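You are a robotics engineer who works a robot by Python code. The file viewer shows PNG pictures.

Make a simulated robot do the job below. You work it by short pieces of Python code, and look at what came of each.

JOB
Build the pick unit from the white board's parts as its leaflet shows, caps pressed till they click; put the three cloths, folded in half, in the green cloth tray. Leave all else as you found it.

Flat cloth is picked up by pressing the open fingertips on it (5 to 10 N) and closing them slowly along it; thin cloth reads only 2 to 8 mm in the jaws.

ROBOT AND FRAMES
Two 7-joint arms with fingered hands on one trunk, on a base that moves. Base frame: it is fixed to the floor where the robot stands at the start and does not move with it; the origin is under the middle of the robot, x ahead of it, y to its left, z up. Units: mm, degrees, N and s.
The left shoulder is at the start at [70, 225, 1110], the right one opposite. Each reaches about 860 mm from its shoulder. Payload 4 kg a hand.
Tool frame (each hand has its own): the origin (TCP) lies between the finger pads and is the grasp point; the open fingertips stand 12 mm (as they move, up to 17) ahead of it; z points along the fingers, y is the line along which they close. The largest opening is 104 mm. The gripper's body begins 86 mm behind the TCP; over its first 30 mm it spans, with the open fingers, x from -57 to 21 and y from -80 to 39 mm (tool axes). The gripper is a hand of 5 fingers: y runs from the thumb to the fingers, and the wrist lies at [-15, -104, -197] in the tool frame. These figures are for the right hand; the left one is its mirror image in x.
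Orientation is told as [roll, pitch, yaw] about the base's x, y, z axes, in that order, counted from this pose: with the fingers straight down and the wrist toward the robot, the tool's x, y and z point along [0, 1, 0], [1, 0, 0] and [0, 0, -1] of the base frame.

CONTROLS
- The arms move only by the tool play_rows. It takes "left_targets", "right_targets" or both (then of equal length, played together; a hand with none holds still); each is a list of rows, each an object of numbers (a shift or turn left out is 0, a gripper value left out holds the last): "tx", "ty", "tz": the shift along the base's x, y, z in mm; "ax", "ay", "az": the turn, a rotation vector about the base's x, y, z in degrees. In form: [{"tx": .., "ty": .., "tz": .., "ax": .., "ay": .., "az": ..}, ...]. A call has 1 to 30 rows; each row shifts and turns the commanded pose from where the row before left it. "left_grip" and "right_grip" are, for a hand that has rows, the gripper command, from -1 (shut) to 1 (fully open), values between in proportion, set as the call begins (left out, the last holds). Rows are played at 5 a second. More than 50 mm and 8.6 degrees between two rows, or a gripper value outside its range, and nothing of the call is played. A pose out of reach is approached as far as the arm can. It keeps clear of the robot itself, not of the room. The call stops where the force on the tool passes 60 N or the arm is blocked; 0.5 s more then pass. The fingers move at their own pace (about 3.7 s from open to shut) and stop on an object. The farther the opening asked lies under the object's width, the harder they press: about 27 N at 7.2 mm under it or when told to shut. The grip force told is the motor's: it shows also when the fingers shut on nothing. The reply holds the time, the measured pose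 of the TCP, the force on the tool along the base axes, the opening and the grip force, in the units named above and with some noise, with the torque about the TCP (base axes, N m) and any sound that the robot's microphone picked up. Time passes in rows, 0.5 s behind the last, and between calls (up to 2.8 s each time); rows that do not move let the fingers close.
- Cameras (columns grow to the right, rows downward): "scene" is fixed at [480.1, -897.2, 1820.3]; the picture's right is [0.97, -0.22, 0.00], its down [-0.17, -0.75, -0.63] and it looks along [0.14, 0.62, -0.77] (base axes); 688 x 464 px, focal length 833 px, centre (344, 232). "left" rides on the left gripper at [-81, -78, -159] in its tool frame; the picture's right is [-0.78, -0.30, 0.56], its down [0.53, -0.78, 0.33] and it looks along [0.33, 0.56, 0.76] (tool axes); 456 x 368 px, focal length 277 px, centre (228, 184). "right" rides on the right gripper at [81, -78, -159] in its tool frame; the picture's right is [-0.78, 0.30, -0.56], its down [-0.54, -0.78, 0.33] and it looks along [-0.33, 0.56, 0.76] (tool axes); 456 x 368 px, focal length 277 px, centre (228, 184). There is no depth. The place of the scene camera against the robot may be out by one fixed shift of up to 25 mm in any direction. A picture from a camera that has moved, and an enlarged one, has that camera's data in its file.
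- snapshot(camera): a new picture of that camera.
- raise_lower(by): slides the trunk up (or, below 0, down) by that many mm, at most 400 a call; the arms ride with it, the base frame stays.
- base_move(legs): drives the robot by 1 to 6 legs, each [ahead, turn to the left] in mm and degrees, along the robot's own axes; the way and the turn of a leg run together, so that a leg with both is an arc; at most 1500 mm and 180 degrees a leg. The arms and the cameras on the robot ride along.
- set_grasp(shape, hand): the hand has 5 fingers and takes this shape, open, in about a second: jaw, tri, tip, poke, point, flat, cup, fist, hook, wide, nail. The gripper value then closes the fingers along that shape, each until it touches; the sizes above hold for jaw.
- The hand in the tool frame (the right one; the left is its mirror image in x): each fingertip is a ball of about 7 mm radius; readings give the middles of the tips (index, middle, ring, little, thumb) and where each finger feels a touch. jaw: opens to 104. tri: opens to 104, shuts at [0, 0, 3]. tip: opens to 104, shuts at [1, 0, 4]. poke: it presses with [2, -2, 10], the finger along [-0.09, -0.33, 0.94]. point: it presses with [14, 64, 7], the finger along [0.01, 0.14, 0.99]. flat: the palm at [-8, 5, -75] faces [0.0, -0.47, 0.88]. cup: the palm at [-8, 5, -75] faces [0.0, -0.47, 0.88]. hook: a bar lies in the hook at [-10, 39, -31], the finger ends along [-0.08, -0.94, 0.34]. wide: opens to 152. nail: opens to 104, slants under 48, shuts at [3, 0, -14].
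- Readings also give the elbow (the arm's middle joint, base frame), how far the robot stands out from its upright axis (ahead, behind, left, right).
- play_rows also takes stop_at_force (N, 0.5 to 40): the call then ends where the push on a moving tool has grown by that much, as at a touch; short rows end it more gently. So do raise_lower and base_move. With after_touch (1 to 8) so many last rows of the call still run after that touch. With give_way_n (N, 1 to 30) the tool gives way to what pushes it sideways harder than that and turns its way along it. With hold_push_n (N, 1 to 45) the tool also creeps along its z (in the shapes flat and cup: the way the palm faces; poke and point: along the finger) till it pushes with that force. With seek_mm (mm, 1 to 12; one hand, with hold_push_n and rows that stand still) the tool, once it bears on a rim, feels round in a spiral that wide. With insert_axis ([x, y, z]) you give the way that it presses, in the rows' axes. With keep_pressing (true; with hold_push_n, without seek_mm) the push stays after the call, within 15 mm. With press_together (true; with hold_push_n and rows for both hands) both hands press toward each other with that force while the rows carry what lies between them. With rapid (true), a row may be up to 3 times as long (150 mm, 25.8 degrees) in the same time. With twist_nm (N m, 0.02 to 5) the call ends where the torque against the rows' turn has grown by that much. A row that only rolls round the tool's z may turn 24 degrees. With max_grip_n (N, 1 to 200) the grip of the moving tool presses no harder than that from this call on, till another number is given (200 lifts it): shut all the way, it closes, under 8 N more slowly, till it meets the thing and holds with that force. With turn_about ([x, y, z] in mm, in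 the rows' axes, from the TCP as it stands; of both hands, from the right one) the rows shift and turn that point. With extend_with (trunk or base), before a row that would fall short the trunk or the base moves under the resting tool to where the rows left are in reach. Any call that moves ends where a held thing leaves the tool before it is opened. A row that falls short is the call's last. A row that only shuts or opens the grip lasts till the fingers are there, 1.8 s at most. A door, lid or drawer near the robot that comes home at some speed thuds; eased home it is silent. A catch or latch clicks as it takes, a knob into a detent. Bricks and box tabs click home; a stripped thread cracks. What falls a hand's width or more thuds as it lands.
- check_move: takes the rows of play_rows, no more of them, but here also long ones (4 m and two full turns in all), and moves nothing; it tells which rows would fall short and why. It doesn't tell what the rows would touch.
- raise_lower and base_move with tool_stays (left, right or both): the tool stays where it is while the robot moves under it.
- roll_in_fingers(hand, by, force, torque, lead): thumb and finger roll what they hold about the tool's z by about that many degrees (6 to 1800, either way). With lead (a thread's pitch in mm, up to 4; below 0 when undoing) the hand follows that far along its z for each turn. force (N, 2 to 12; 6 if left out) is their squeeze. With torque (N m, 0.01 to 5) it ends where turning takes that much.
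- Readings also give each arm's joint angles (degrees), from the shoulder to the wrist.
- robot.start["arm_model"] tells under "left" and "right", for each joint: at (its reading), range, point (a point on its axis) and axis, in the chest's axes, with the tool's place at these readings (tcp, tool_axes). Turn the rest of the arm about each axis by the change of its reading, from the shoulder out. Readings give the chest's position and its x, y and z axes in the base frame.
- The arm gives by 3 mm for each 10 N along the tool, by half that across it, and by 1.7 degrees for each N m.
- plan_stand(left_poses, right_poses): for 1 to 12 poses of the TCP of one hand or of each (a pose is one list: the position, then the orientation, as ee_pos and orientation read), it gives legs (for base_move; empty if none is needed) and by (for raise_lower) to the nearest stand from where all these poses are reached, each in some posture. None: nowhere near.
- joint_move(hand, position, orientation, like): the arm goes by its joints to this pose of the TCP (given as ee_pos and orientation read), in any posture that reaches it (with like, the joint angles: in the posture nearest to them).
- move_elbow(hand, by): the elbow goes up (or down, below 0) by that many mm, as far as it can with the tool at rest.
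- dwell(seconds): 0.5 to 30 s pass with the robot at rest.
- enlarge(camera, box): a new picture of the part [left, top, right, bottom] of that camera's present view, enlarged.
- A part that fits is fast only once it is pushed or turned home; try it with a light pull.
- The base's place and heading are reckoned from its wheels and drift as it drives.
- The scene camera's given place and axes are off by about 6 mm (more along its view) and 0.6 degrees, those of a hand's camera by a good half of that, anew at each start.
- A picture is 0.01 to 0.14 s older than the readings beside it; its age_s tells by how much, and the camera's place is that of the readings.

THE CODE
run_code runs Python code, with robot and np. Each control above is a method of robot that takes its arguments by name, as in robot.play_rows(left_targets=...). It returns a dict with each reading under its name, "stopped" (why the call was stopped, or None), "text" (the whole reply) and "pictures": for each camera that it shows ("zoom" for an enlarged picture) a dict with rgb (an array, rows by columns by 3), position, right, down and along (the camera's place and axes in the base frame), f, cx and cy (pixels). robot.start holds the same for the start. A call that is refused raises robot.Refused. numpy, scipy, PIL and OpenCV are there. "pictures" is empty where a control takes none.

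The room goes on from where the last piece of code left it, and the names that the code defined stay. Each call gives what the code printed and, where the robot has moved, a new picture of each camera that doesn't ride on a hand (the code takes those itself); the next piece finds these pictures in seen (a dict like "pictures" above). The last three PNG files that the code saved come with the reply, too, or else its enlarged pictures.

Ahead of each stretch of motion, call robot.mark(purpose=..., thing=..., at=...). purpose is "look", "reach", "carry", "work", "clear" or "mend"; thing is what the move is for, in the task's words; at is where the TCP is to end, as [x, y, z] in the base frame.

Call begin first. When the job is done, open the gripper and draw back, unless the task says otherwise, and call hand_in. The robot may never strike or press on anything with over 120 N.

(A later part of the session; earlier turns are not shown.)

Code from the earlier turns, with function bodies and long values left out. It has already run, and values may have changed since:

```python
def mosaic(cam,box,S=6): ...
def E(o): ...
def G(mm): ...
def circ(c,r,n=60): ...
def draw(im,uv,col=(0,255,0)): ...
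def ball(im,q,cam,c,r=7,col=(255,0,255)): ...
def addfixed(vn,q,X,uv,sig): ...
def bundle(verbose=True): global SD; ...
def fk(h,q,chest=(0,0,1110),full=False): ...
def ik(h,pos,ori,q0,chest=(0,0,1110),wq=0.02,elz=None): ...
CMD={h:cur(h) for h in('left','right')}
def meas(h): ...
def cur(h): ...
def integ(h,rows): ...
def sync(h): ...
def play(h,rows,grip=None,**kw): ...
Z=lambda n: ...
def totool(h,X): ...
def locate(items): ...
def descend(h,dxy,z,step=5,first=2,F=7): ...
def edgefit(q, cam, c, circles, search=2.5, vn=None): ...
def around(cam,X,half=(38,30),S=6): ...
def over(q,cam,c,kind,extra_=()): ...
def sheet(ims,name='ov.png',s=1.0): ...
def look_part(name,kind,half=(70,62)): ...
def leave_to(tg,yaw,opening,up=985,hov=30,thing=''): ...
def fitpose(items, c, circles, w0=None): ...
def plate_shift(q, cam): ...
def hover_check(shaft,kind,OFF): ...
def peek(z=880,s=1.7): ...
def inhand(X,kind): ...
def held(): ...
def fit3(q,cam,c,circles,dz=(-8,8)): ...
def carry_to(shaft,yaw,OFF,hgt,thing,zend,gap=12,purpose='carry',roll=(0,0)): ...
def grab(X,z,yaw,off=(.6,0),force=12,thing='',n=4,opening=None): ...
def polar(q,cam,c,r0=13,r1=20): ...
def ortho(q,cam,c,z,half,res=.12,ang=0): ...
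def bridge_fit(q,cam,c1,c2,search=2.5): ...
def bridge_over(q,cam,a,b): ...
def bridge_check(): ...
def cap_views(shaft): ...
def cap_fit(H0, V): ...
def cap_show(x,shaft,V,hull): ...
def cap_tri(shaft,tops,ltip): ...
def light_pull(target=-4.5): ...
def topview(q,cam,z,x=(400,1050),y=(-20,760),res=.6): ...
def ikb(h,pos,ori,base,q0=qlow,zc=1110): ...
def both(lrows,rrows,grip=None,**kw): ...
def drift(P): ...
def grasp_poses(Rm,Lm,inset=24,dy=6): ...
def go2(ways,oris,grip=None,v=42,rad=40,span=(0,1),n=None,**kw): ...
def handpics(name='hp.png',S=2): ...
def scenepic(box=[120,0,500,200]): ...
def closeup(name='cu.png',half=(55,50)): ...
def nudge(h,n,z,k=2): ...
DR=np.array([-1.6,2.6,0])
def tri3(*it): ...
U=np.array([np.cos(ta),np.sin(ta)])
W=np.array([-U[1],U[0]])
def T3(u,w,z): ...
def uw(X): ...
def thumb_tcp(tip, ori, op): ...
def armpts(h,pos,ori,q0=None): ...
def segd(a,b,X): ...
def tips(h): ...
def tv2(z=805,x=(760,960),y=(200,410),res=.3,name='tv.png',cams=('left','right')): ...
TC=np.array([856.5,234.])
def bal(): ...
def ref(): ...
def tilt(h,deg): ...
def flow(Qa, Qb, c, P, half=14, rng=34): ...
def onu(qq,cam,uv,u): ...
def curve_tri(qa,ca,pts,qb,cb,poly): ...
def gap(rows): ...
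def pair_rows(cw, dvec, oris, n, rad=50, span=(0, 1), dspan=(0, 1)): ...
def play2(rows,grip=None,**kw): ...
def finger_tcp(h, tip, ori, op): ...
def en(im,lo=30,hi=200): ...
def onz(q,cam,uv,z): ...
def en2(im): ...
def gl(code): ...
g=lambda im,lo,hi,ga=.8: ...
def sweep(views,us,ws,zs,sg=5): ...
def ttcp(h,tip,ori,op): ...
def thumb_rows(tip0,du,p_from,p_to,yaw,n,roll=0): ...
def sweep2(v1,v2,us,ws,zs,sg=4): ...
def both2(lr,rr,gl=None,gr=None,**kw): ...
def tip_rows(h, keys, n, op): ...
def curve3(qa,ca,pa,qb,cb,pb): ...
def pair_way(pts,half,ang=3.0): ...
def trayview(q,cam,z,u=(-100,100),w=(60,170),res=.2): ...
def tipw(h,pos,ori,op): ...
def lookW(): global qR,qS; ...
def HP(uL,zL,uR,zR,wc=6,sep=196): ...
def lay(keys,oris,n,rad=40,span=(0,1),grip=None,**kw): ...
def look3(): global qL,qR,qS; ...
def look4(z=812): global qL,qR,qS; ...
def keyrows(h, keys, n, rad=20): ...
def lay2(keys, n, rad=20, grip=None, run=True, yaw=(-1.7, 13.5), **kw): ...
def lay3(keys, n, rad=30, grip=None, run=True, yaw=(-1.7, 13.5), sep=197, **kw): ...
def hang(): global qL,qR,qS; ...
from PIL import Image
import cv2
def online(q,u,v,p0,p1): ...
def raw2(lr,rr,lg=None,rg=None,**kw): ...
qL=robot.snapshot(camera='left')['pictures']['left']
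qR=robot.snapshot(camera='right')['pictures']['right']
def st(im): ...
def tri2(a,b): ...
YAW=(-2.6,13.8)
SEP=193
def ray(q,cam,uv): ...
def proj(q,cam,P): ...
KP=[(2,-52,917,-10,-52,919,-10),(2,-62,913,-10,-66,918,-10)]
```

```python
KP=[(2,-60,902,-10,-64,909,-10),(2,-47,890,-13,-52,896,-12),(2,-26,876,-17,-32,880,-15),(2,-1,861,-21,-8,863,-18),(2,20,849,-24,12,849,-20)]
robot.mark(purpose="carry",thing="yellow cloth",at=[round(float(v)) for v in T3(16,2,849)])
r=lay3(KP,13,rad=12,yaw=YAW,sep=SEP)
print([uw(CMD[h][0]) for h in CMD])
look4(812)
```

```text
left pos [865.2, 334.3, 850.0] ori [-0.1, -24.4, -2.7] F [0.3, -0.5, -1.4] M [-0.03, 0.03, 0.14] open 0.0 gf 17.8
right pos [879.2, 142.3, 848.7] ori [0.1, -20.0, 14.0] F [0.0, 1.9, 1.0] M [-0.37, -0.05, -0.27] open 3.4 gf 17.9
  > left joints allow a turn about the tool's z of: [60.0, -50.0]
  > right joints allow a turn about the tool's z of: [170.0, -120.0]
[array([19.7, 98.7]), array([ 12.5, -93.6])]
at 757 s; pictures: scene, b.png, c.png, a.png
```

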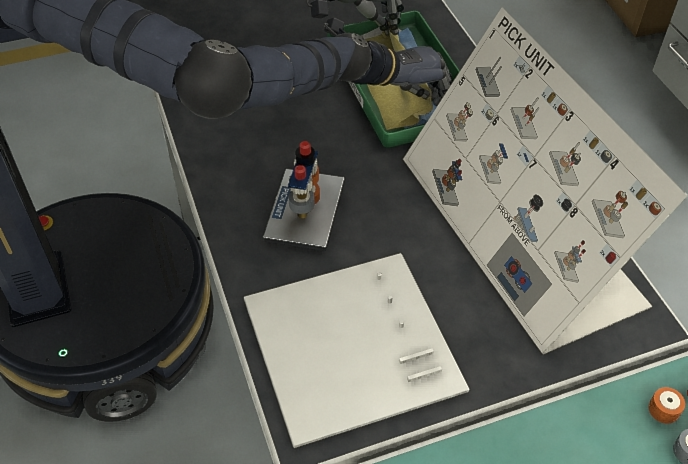

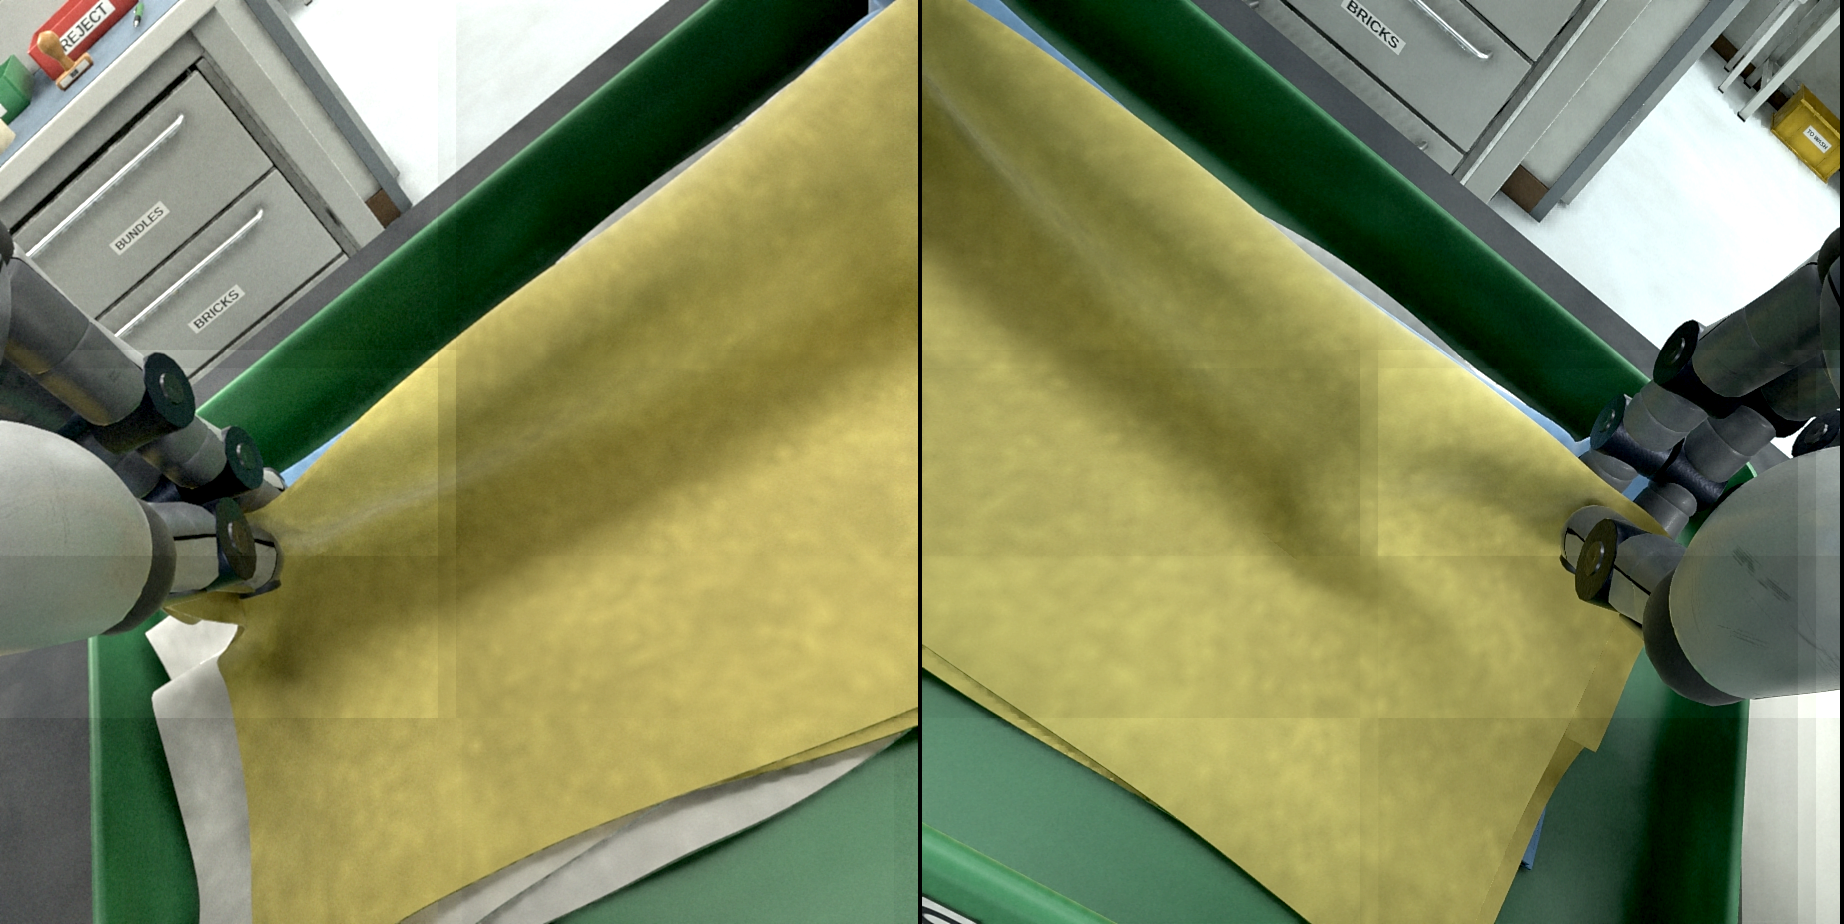

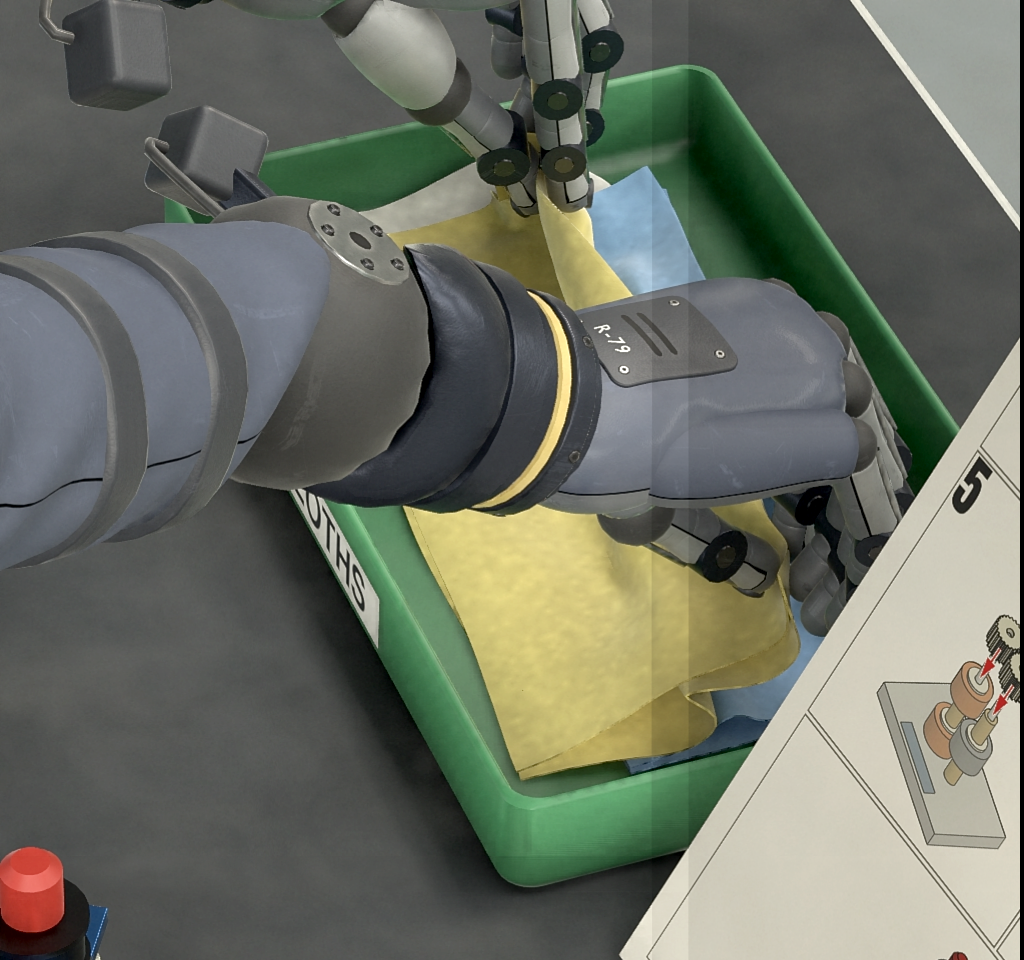

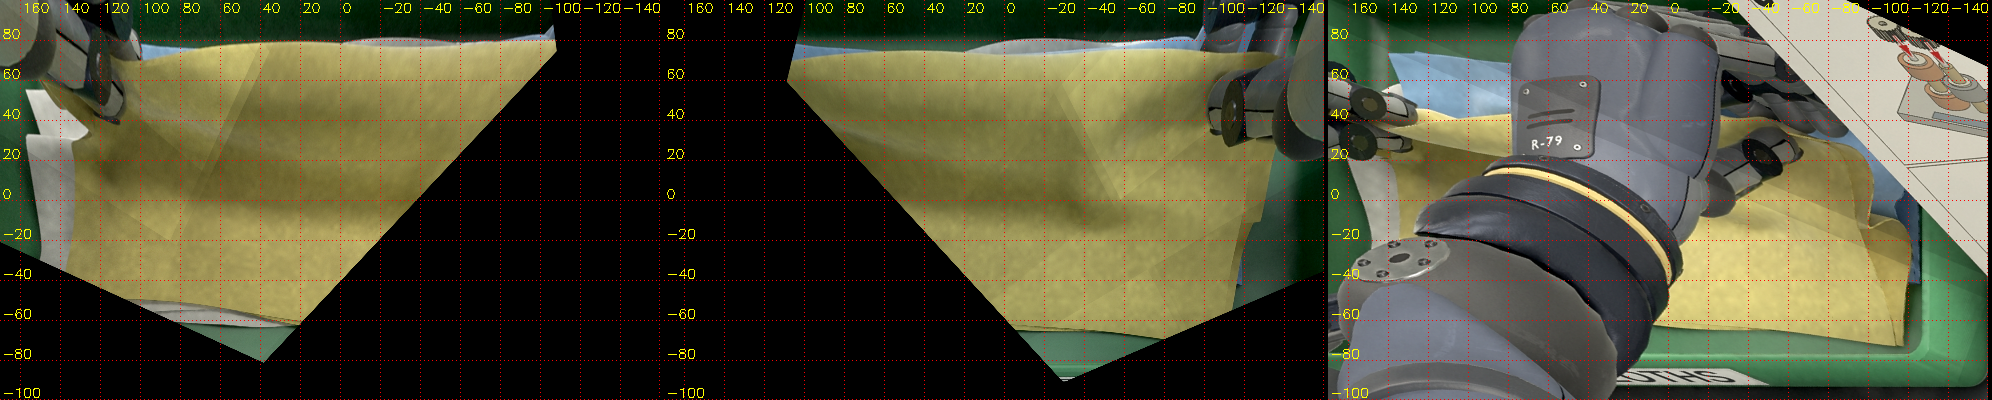

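```python
KP=[(2,25,849,-10,21,850,-6),(2,30,846,3,29,847,8)]
rows=lay3(KP,7,rad=10,yaw=YAW,sep=SEP,run=False)
print(robot.check_move(left_targets=rows['left'],right_targets=rows['right'])['text'])
```

```text
every row is in reach
left fingertips at the last pose, as now bent (base frame): [[879.0, 327.0, 841.0], [877.0, 346.0, 841.0], [877.0, 363.0, 846.0], [880.0, 378.0, 858.0], [869.0, 335.0, 842.0]]
right fingertips at the last pose, as now bent (base frame): [[904.0, 150.0, 841.0], [905.0, 133.0, 843.0], [905.0, 116.0, 847.0], [911.0, 103.0, 859.0], [892.0, 144.0, 848.0]]
at 757 s; pictures: scene
```

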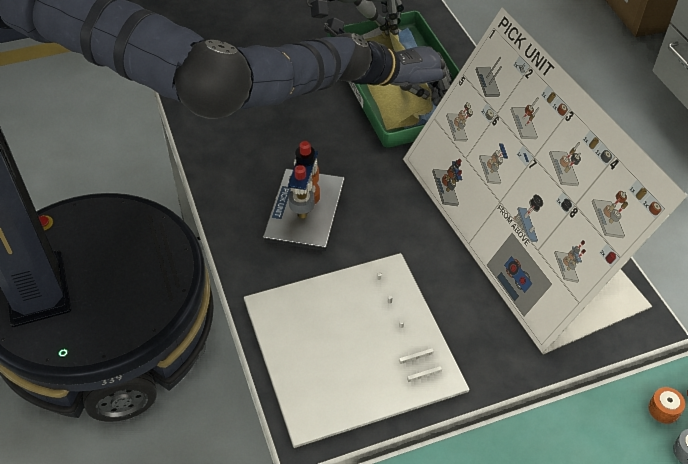

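```python
robot.mark(purpose="carry",thing="yellow cloth",at=[round(float(v)) for v in T3(30,2,846)])
r=play2(rows)
print([uw(CMD[h][0]) for h in CMD])
look4(812)
```

```text
left pos [875.6, 335.7, 845.4] ori [0.1, 3.1, -2.4] F [1.4, -2.2, 0.1] M [0.31, 0.27, 0.19] open 0.0 gf 18.8
right pos [894.8, 143.4, 846.8] ori [-0.1, 7.7, 13.5] F [-0.8, 0.3, 1.7] M [-0.05, -0.18, -0.08] open 1.9 gf 18.2
  > left joints allow a turn about the tool's z of: [40.0, -20.0]
  > right joints allow a turn about the tool's z of: [90.0, -50.0]
[array([30.1, 99. ]), array([ 28.1, -94.3])]
at 759 s; pictures: scene, b.png, c.png, a.png
```

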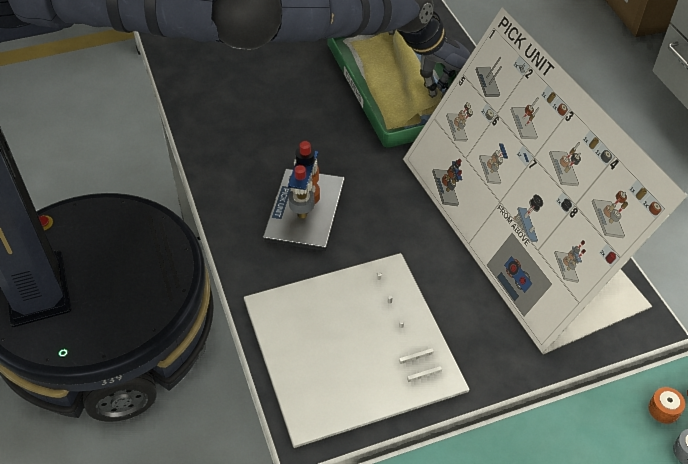

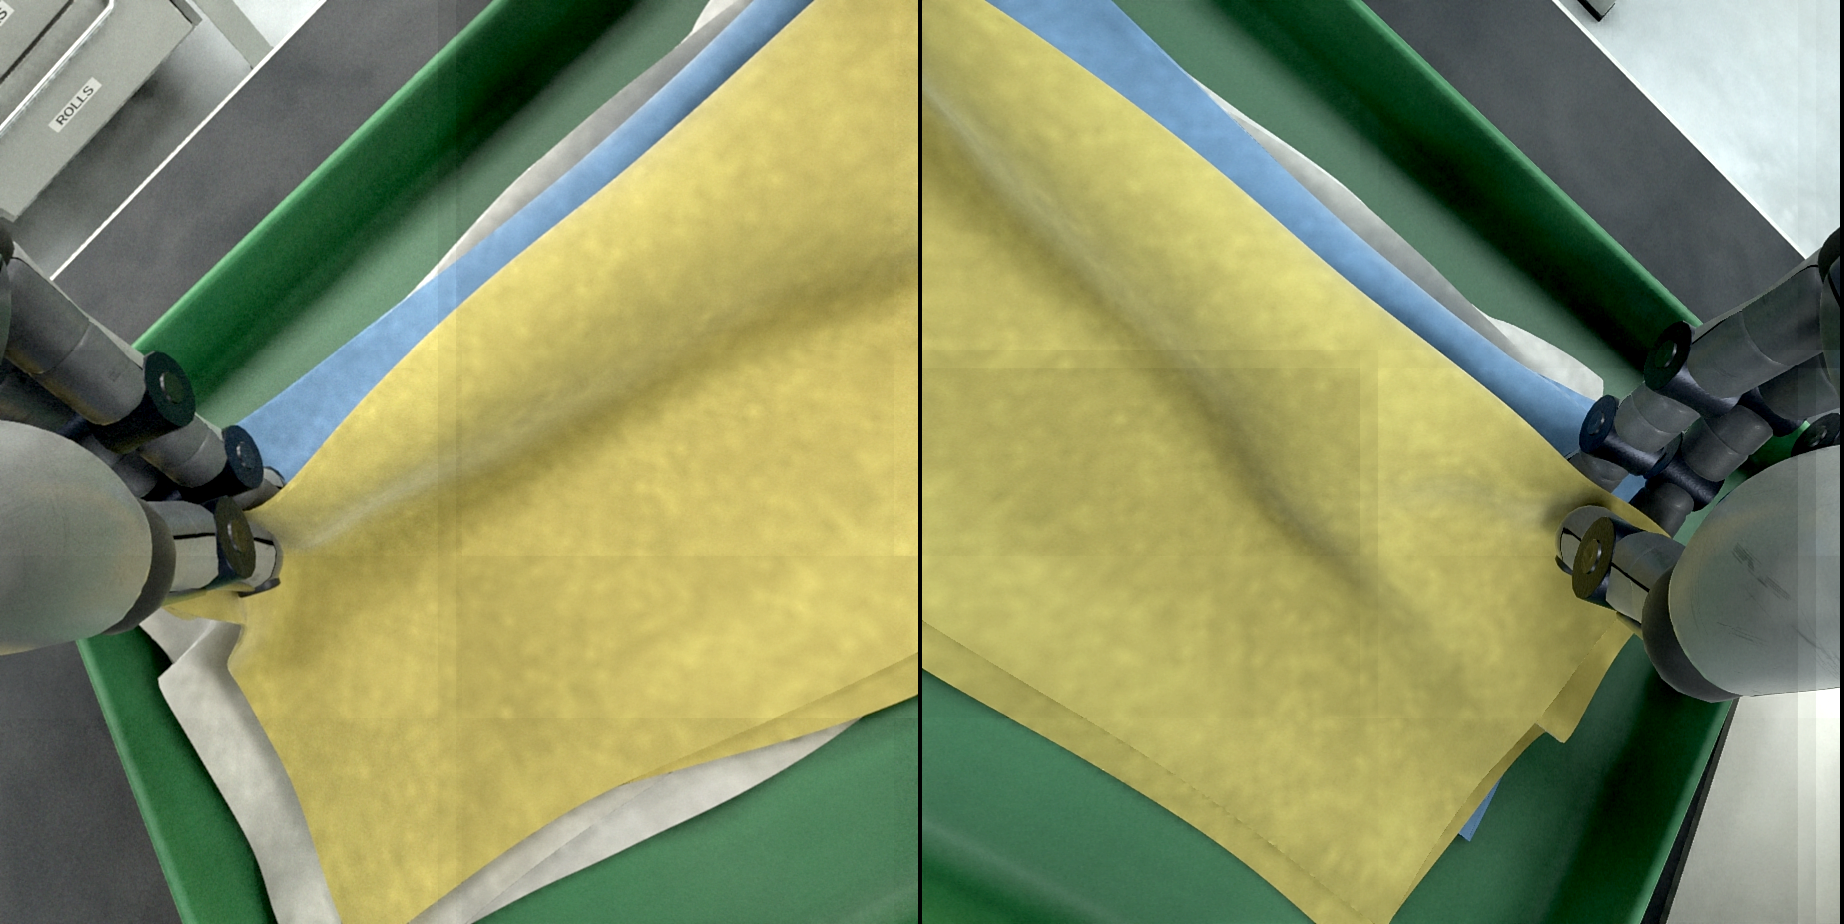

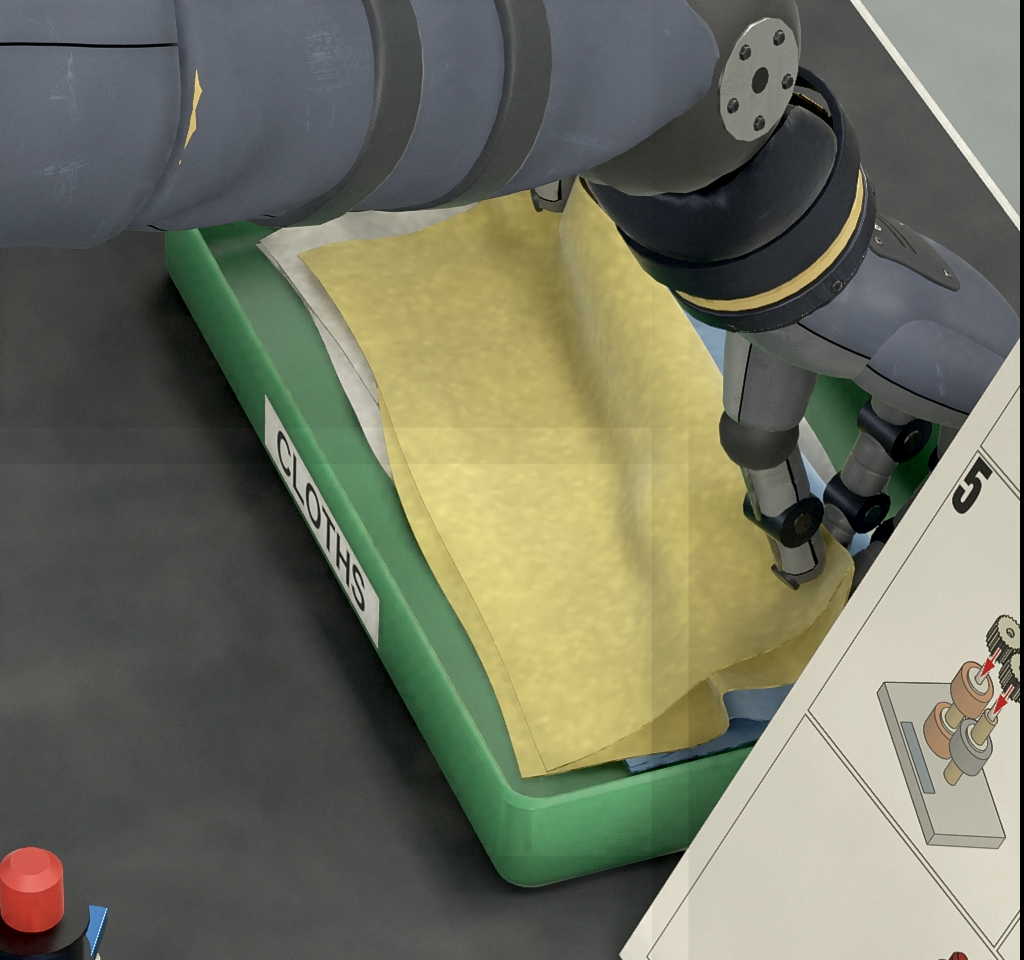

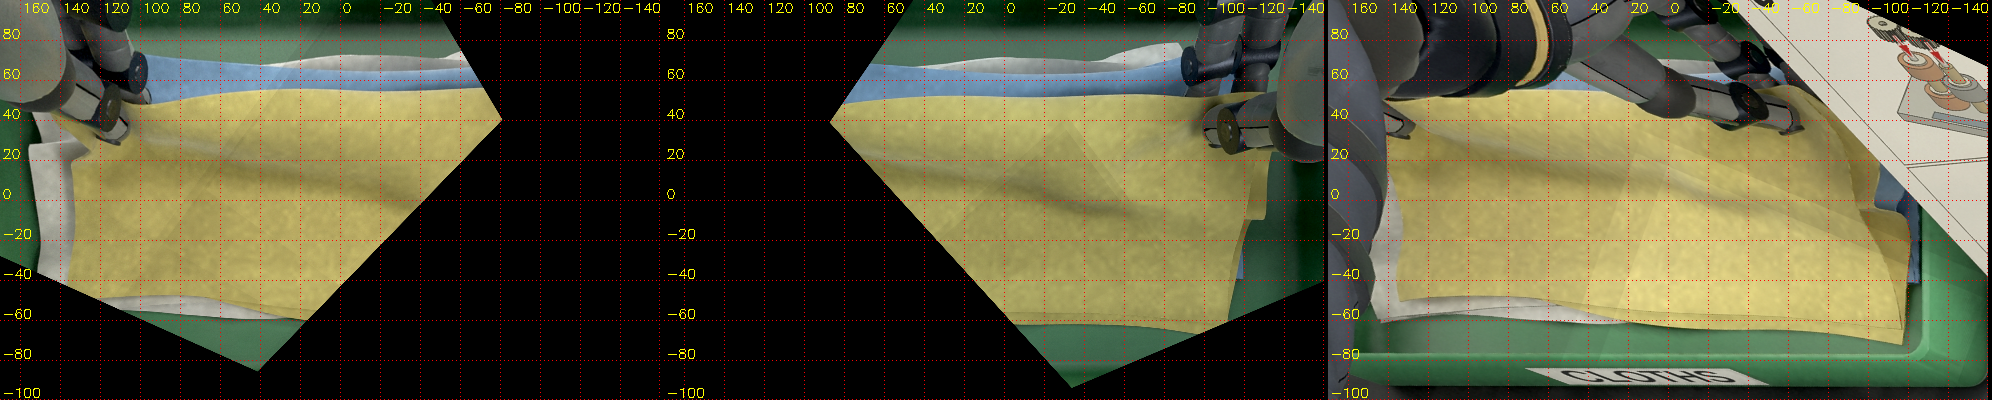

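```python
rows=lay3([(2,39,845,1,30,846,8)],3,rad=5,yaw=YAW,sep=SEP,run=False)
robot.mark(purpose="carry",thing="yellow cloth",at=[round(float(v)) for v in T3(35,2,846)])
r=play2(rows)
qS=mosaic('scene',(300,0,470,160),6) if False else None
zq=robot.enlarge(camera='left',box=[215,250,375,368])['pictures']['zoom']
Image.fromarray(cv2.resize(st(zq['rgb']),None,fx=2,fy=2,interpolation=cv2.INTER_CUBIC)).save('z.png')
def R_(du,dz): return {"tx":float(U[0]*du),"ty":float(U[1]*du),"tz":dz}
rel=[R_(0,0),R_(0,0),R_(2,0),R_(3,1),R_(3,4),R_(1,9),R_(-2,14),R_(-5,16),R_(-6,14),R_(-4,8)]
print(robot.check_move(left_targets=rel,right_targets=rel)['text'])
```

```text
left pos [884.2, 334.7, 845.4] ori [-0.2, 1.2, -2.6] F [0.0, -1.3, 0.7] M [0.17, 0.31, 0.14] open 0.0 gf 17.8
right pos [897.1, 142.4, 846.0] ori [0.2, 8.1, 14.0] F [-0.4, -0.6, 1.3] M [0.04, -0.06, 0.04] open 1.9 gf 17.8
  > left joints allow a turn about the tool's z of: [30.0, -20.0]
  > right joints allow a turn about the tool's z of: [80.0, -40.0]
every row is in reach
left fingertips at the last pose, as now bent (base frame): [[881.0, 326.0, 906.0], [879.0, 346.0, 906.0], [878.0, 363.0, 911.0], [881.0, 378.0, 923.0], [871.0, 335.0, 908.0]]
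right fingertips at the last pose, as now bent (base frame): [[896.0, 152.0, 906.0], [899.0, 133.0, 907.0], [898.0, 115.0, 912.0], [905.0, 102.0, 924.0], [886.0, 143.0, 912.0]]
at 761 s; pictures: scene, z.png
```

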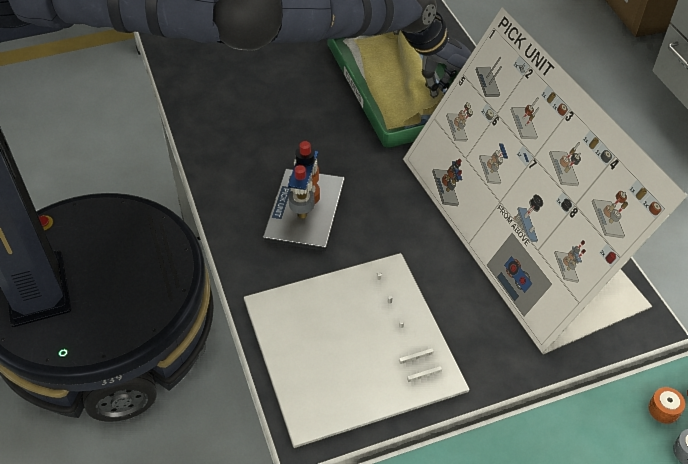

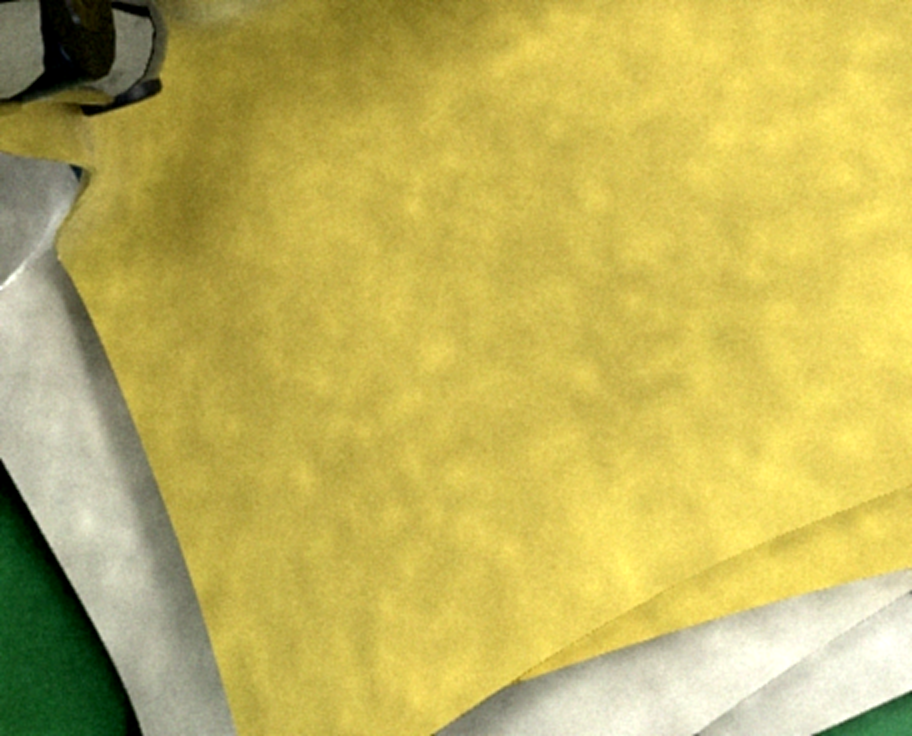

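```python
robot.mark(purpose="clear",thing="yellow cloth",at=[round(float(v)) for v in T3(27,2,912)])
r=play2({'left':rel,'right':rel},G(20))
print([uw(CMD[h][0]) for h in CMD])
look4(814)
```

```text
left pos [876.1, 334.9, 911.2] ori [-0.2, 1.2, -2.5] F [1.6, -0.3, 0.1] M [-0.06, 0.45, -0.17] open 19.0 gf 0.0
right pos [889.2, 142.1, 912.0] ori [0.2, 8.1, 14.0] F [1.5, 1.3, 0.7] M [0.02, 0.1, -0.09] open 21.7 gf 0.1
  > left joints allow a turn about the tool's z of: [50.0, -30.0]
  > right joints allow a turn about the tool's z of: [90.0, -50.0]
[array([30.6, 98.1]), array([ 22.4, -94.9])]
at 764 s; pictures: scene, b.png, c.png, a.png
```

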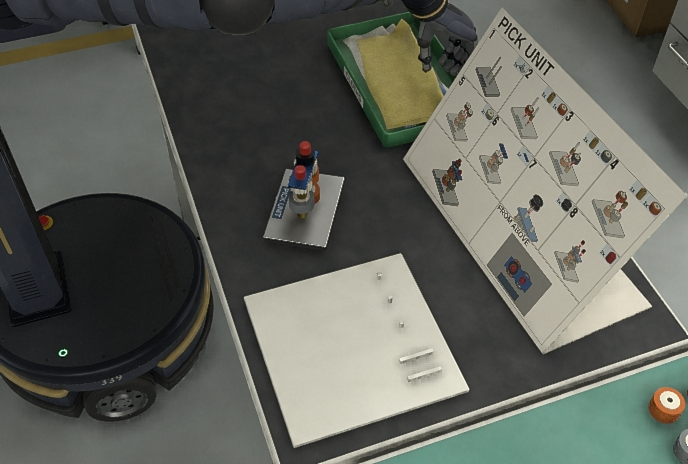

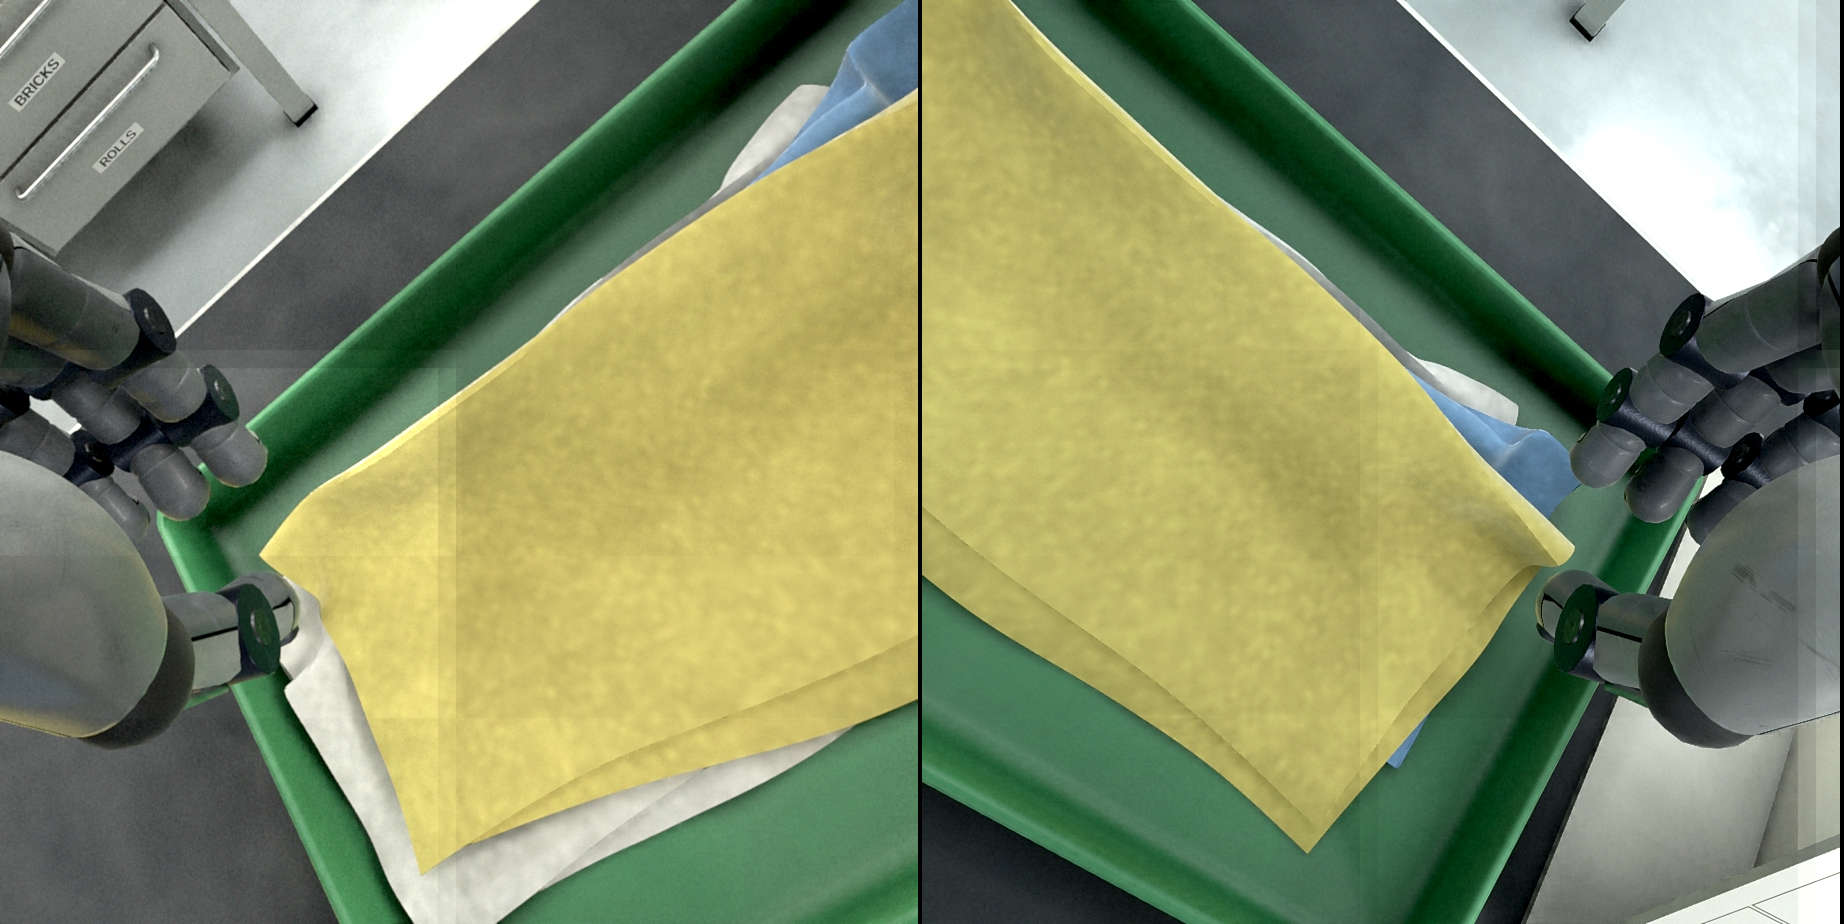

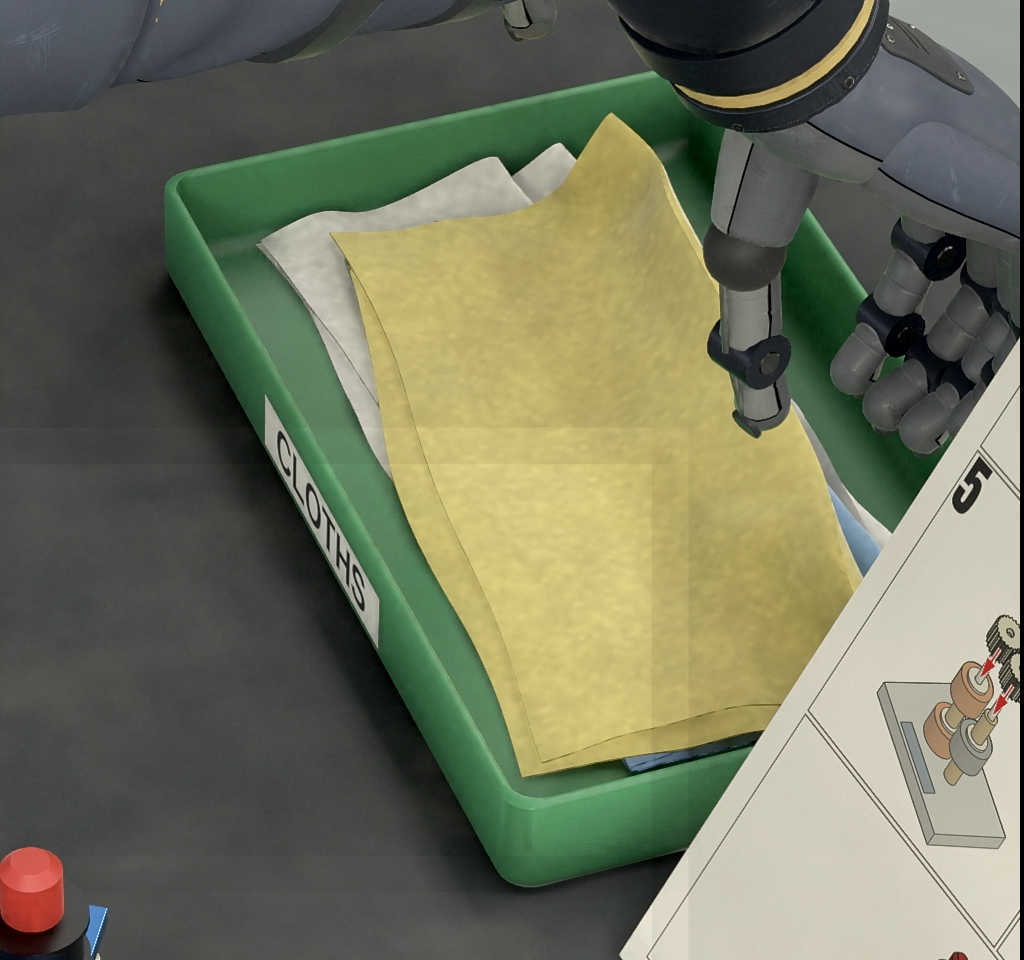

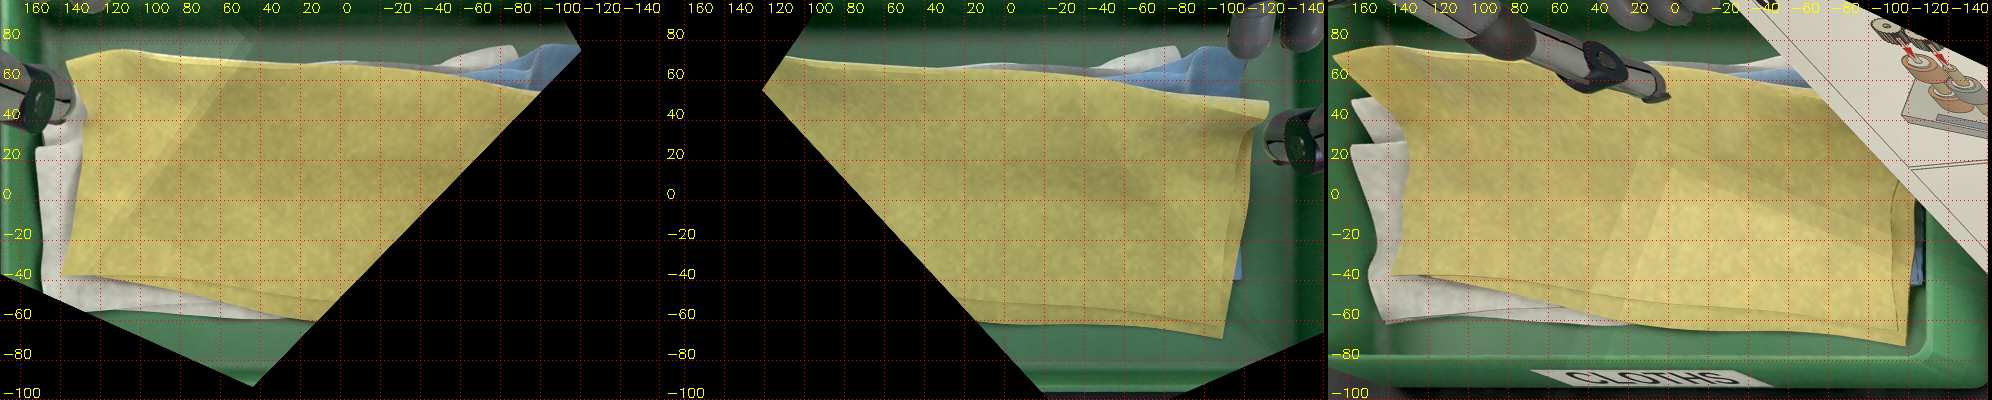

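```python
from scipy import ndimage as ndi
def rect(q,cam,z,us,ws):
    uu,ww=np.meshgrid(us,ws,indexing='ij')
    P=np.concatenate([np.asarray(TC)[:2]+uu[...,None]*U[:2]+ww[...,None]*W[:2],np.full(uu.shape+(1,),float(z))],-1)
    uv=proj(q,cam,P-(DR if cam=='scene' else 0)).astype(np.float32)
    im=np.asarray(q['rgb']).astype(np.float32)[...,:2].sum(-1)
    out=cv2.remap(im,uv[...,0],uv[...,1],cv2.INTER_LINEAR,borderValue=np.nan)
    return out
us=np.arange(90,-90,-0.5); ws=np.arange(160,-150,-0.5); zs=np.arange(800,862,1.0)
def hp(a):
    m=np.isfinite(a); b=np.log(np.where(m,a,1)+5); mf=m.astype(np.float32)
    G_=lambda x,s: ndi.gaussian_filter(x,s)
    r=G_(b*mf,1.2)/np.maximum(G_(mf,1.2),1e-3)-G_(b*mf,6)/np.maximum(G_(mf,6),1e-3)
    return np.clip(r,-0.03,0.03)*mf,m
def ncc(a,b,s=9):
    (a,ma),(b,mb)=a,b; G_=lambda x: ndi.gaussian_filter(x,s)
    return np.where(ma&mb,G_(a*b)/np.sqrt(G_(a*a)*G_(b*b)+1e-12),0)
sc=[]
for z in zs:
    l,r_,s_=hp(rect(qL,'left',z,us,ws)),hp(rect(qR,'right',z,us,ws)),hp(rect(qS,'scene',z,us,ws))
    sc.append(np.maximum(ncc(l,s_),ncc(r_,s_))+0.5*ncc(l,r_))
sc=np.array(sc); Hh=zs[sc.argmax(0)]; Q=sc.max(0)
print('w:   ',' '.join('%4d'%w for w in range(130,-125,-15)))
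for u in range(70,-75,-10):
    i=int((90-u)*2); print('%4d:'%u,' '.join(('%4d'%Hh[i,int((160-w)*2)] if Q[i,int((160-w)*2)]>0.5 else '   .') for w in range(130,-125,-15)))
print(qL['rgb'].shape,qS['rgb'].shape)
X=tri3((qL,'left',(260,553)),(qS,'scene',(612,113))); print(X,uw(X[0]))
X=tri3((qL,'left',(422,875)),(qS,'scene',(330,233))); print(X,uw(X[0]))
X=tri3((qR,'right',(1308-922,852)),(qS,'scene',(522,777))); print(X,uw(X[0]))
X=tri3((qR,'right',(1314-922,824)),(qS,'scene',(543,762))); print(X,uw(X[0]))
```

```text
w:     130  115  100   85   70   55   40   25   10   -5  -20  -35  -50  -65  -80  -95 -110
  70:    .  817  850  829  826  837  848  843  838  819  821  821  819  818  859  839    .
  60:  858    .  832  845  843  840  849  861  840  820  832  837  821  820  827  851    .
  50:  859  848  838  846  850  849  857  835  847  856  837  838  837  832  831    .    .
  40:    .    .  822  823  857  824  833  839  840  861  838  834  842  843  840  836    .
  30:  815  817  817  816  818  818  822  824  823  825  826  825  830  830  860  842  847
  20:  815  815  815  814  814  814  814  821  820  820  817  822  824  825    .    .    .
  10:  814  815    .  814  814  813  812  811  812  812  812  815  815    .  816  816    .
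   0:  814  815    .  814  814  813  811  810  810  810  811  811  811    .  815  815    .
 -10:  813  814  813  812  812  812  811  810  810  810  810  810  811    .    .    .  814
 -20:  813  814  813  811  811  811  811  810  810  811  811  811  811  811  812    .    .
 -30:  813  814  813  811  811  812  811  811  811  811  811  811  811  812  812    .  818
 -40:  814  814  813  812  811  812  811  812  812  812  811  811  811  811  811  812  808
 -50:  808  809  808  810  809  810  811  811  812  812  812  811  810  810  810  810  808
 -60:    .  809  808  807  808  808  807  807  809  809  808  808  808  808  808  809  807
 -70:    .    .    .    .    .    .    .  807    .  809    .  807  808  808  807  807  807
(924, 918, 3) (960, 1020, 3)
(array([894., 360., 851.]), [0.3, 0.3]) [ 51.1 121.1]
(array([804., 369., 813.]), [0.4, 0.4]) [-37.4 139.9]
(array([799., 116., 807.]), [0.1, 0.1]) [ -70.1 -111. ]
(array([806., 120., 808.]), [0.5, 0.5]) [ -62.7 -107.8]
at 764 s; pictures: none, as the robot has not moved
```

```python
robot.mark(purpose="clear",thing="cloths in the green cloth tray",at=[675,280,1015])
OZ={'left':[0,-10,0],'right':[0,-10,12]}
rows=pair_rows([T3(0,12,965),T3(-185,45,1015)],np.r_[W[:2]*250,0],OZ,10,rad=60)
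r=play2({h:rows[h]+Z(2) for h in rows},1)
print(r['left_elbow'],r['right_elbow'])
a=robot.enlarge(camera='scene',box=[315,0,485,155])['pictures']['zoom']
b=robot.enlarge(camera='scene',box=[235,130,395,255])['pictures']['zoom']
Image.fromarray(np.hstack([a['rgb'],b['rgb']]).astype(np.uint8)).save('z.png')
handpics()
```

```text
left pos [654.4, 382.8, 1014.9] ori [0.2, -10.0, -0.3] F [0.9, -0.7, -1.1] M [0.07, 0.06, -0.09] open 98.0 gf 0.0
right pos [681.3, 134.2, 1014.9] ori [-0.2, -10.2, 11.8] F [-0.2, 1.9, 0.7] M [-0.24, -0.04, -0.13] open 97.7 gf 0.0
  > left_mean force: [0.82, -0.39, -1.12]
  > right_mean force: [-0.21, 1.56, 1.24]
  > left joints allow a turn about the tool's z of: [240.0, -90.0]
  > right joints allow a turn about the tool's z of: [110.0, -220.0]
[523.0, 708.0, 1174.0] [386.0, -171.0, 1213.0]
at 772 s; pictures: scene, z.png, hp.png
```

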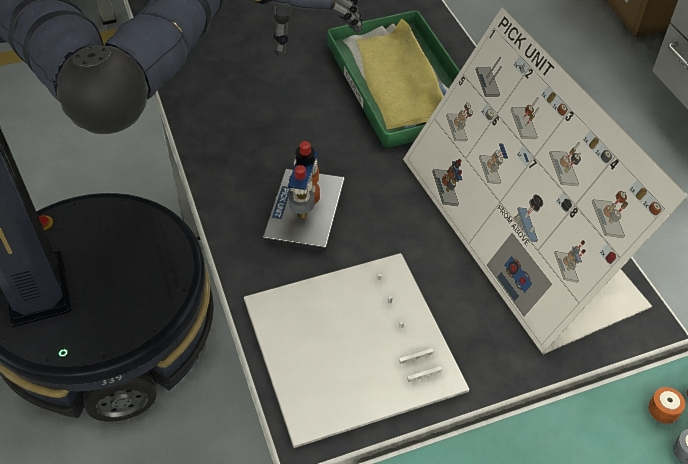

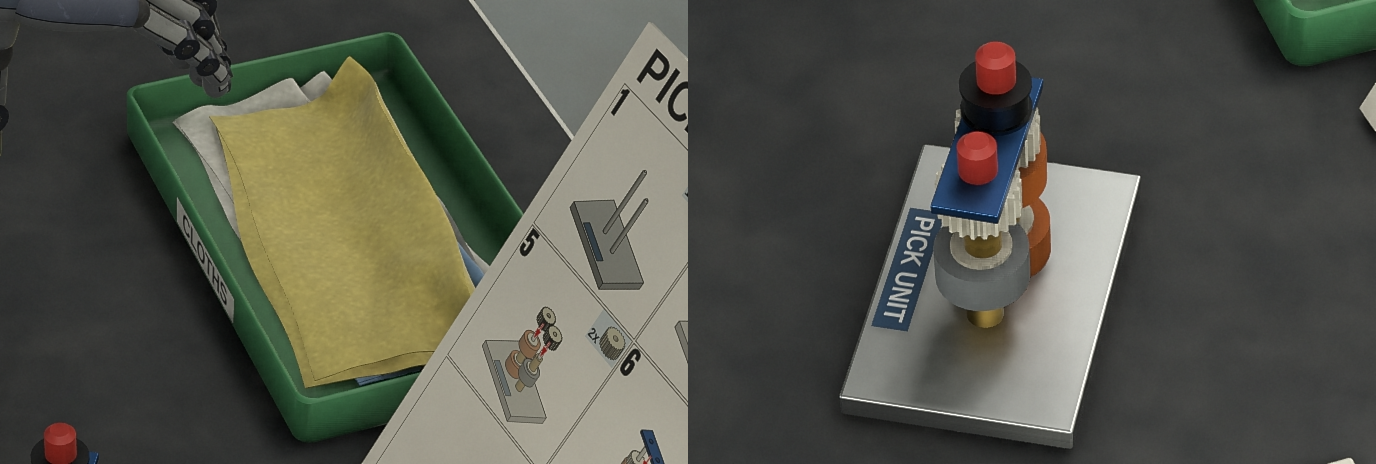

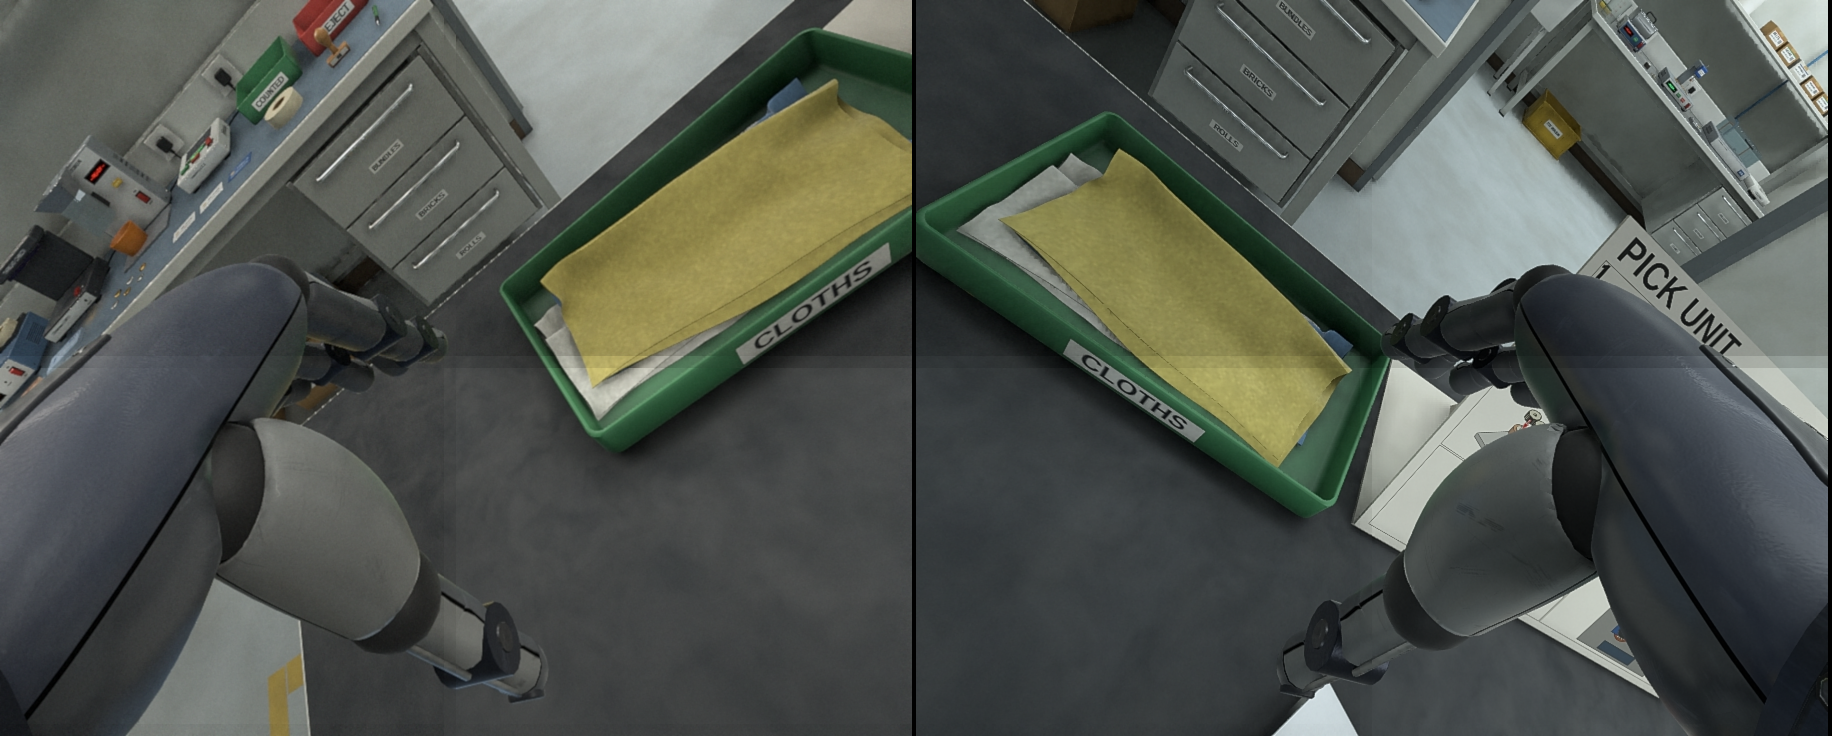

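```python
s0=np.asarray(robot.start['pictures']['scene']['rgb']); s1=np.asarray(robot.snapshot(camera='scene')['pictures']['scene']['rgb'])
Image.fromarray(np.hstack([s0,s1]).astype(np.uint8)).save('cmp.png')
q=mosaic('scene',(395,0,688,365),3.5); Image.fromarray(np.asarray(q['rgb']).astype(np.uint8)).save('leaf.png')
```

```text
at 775 s; pictures: cmp.png, leaf.png
```

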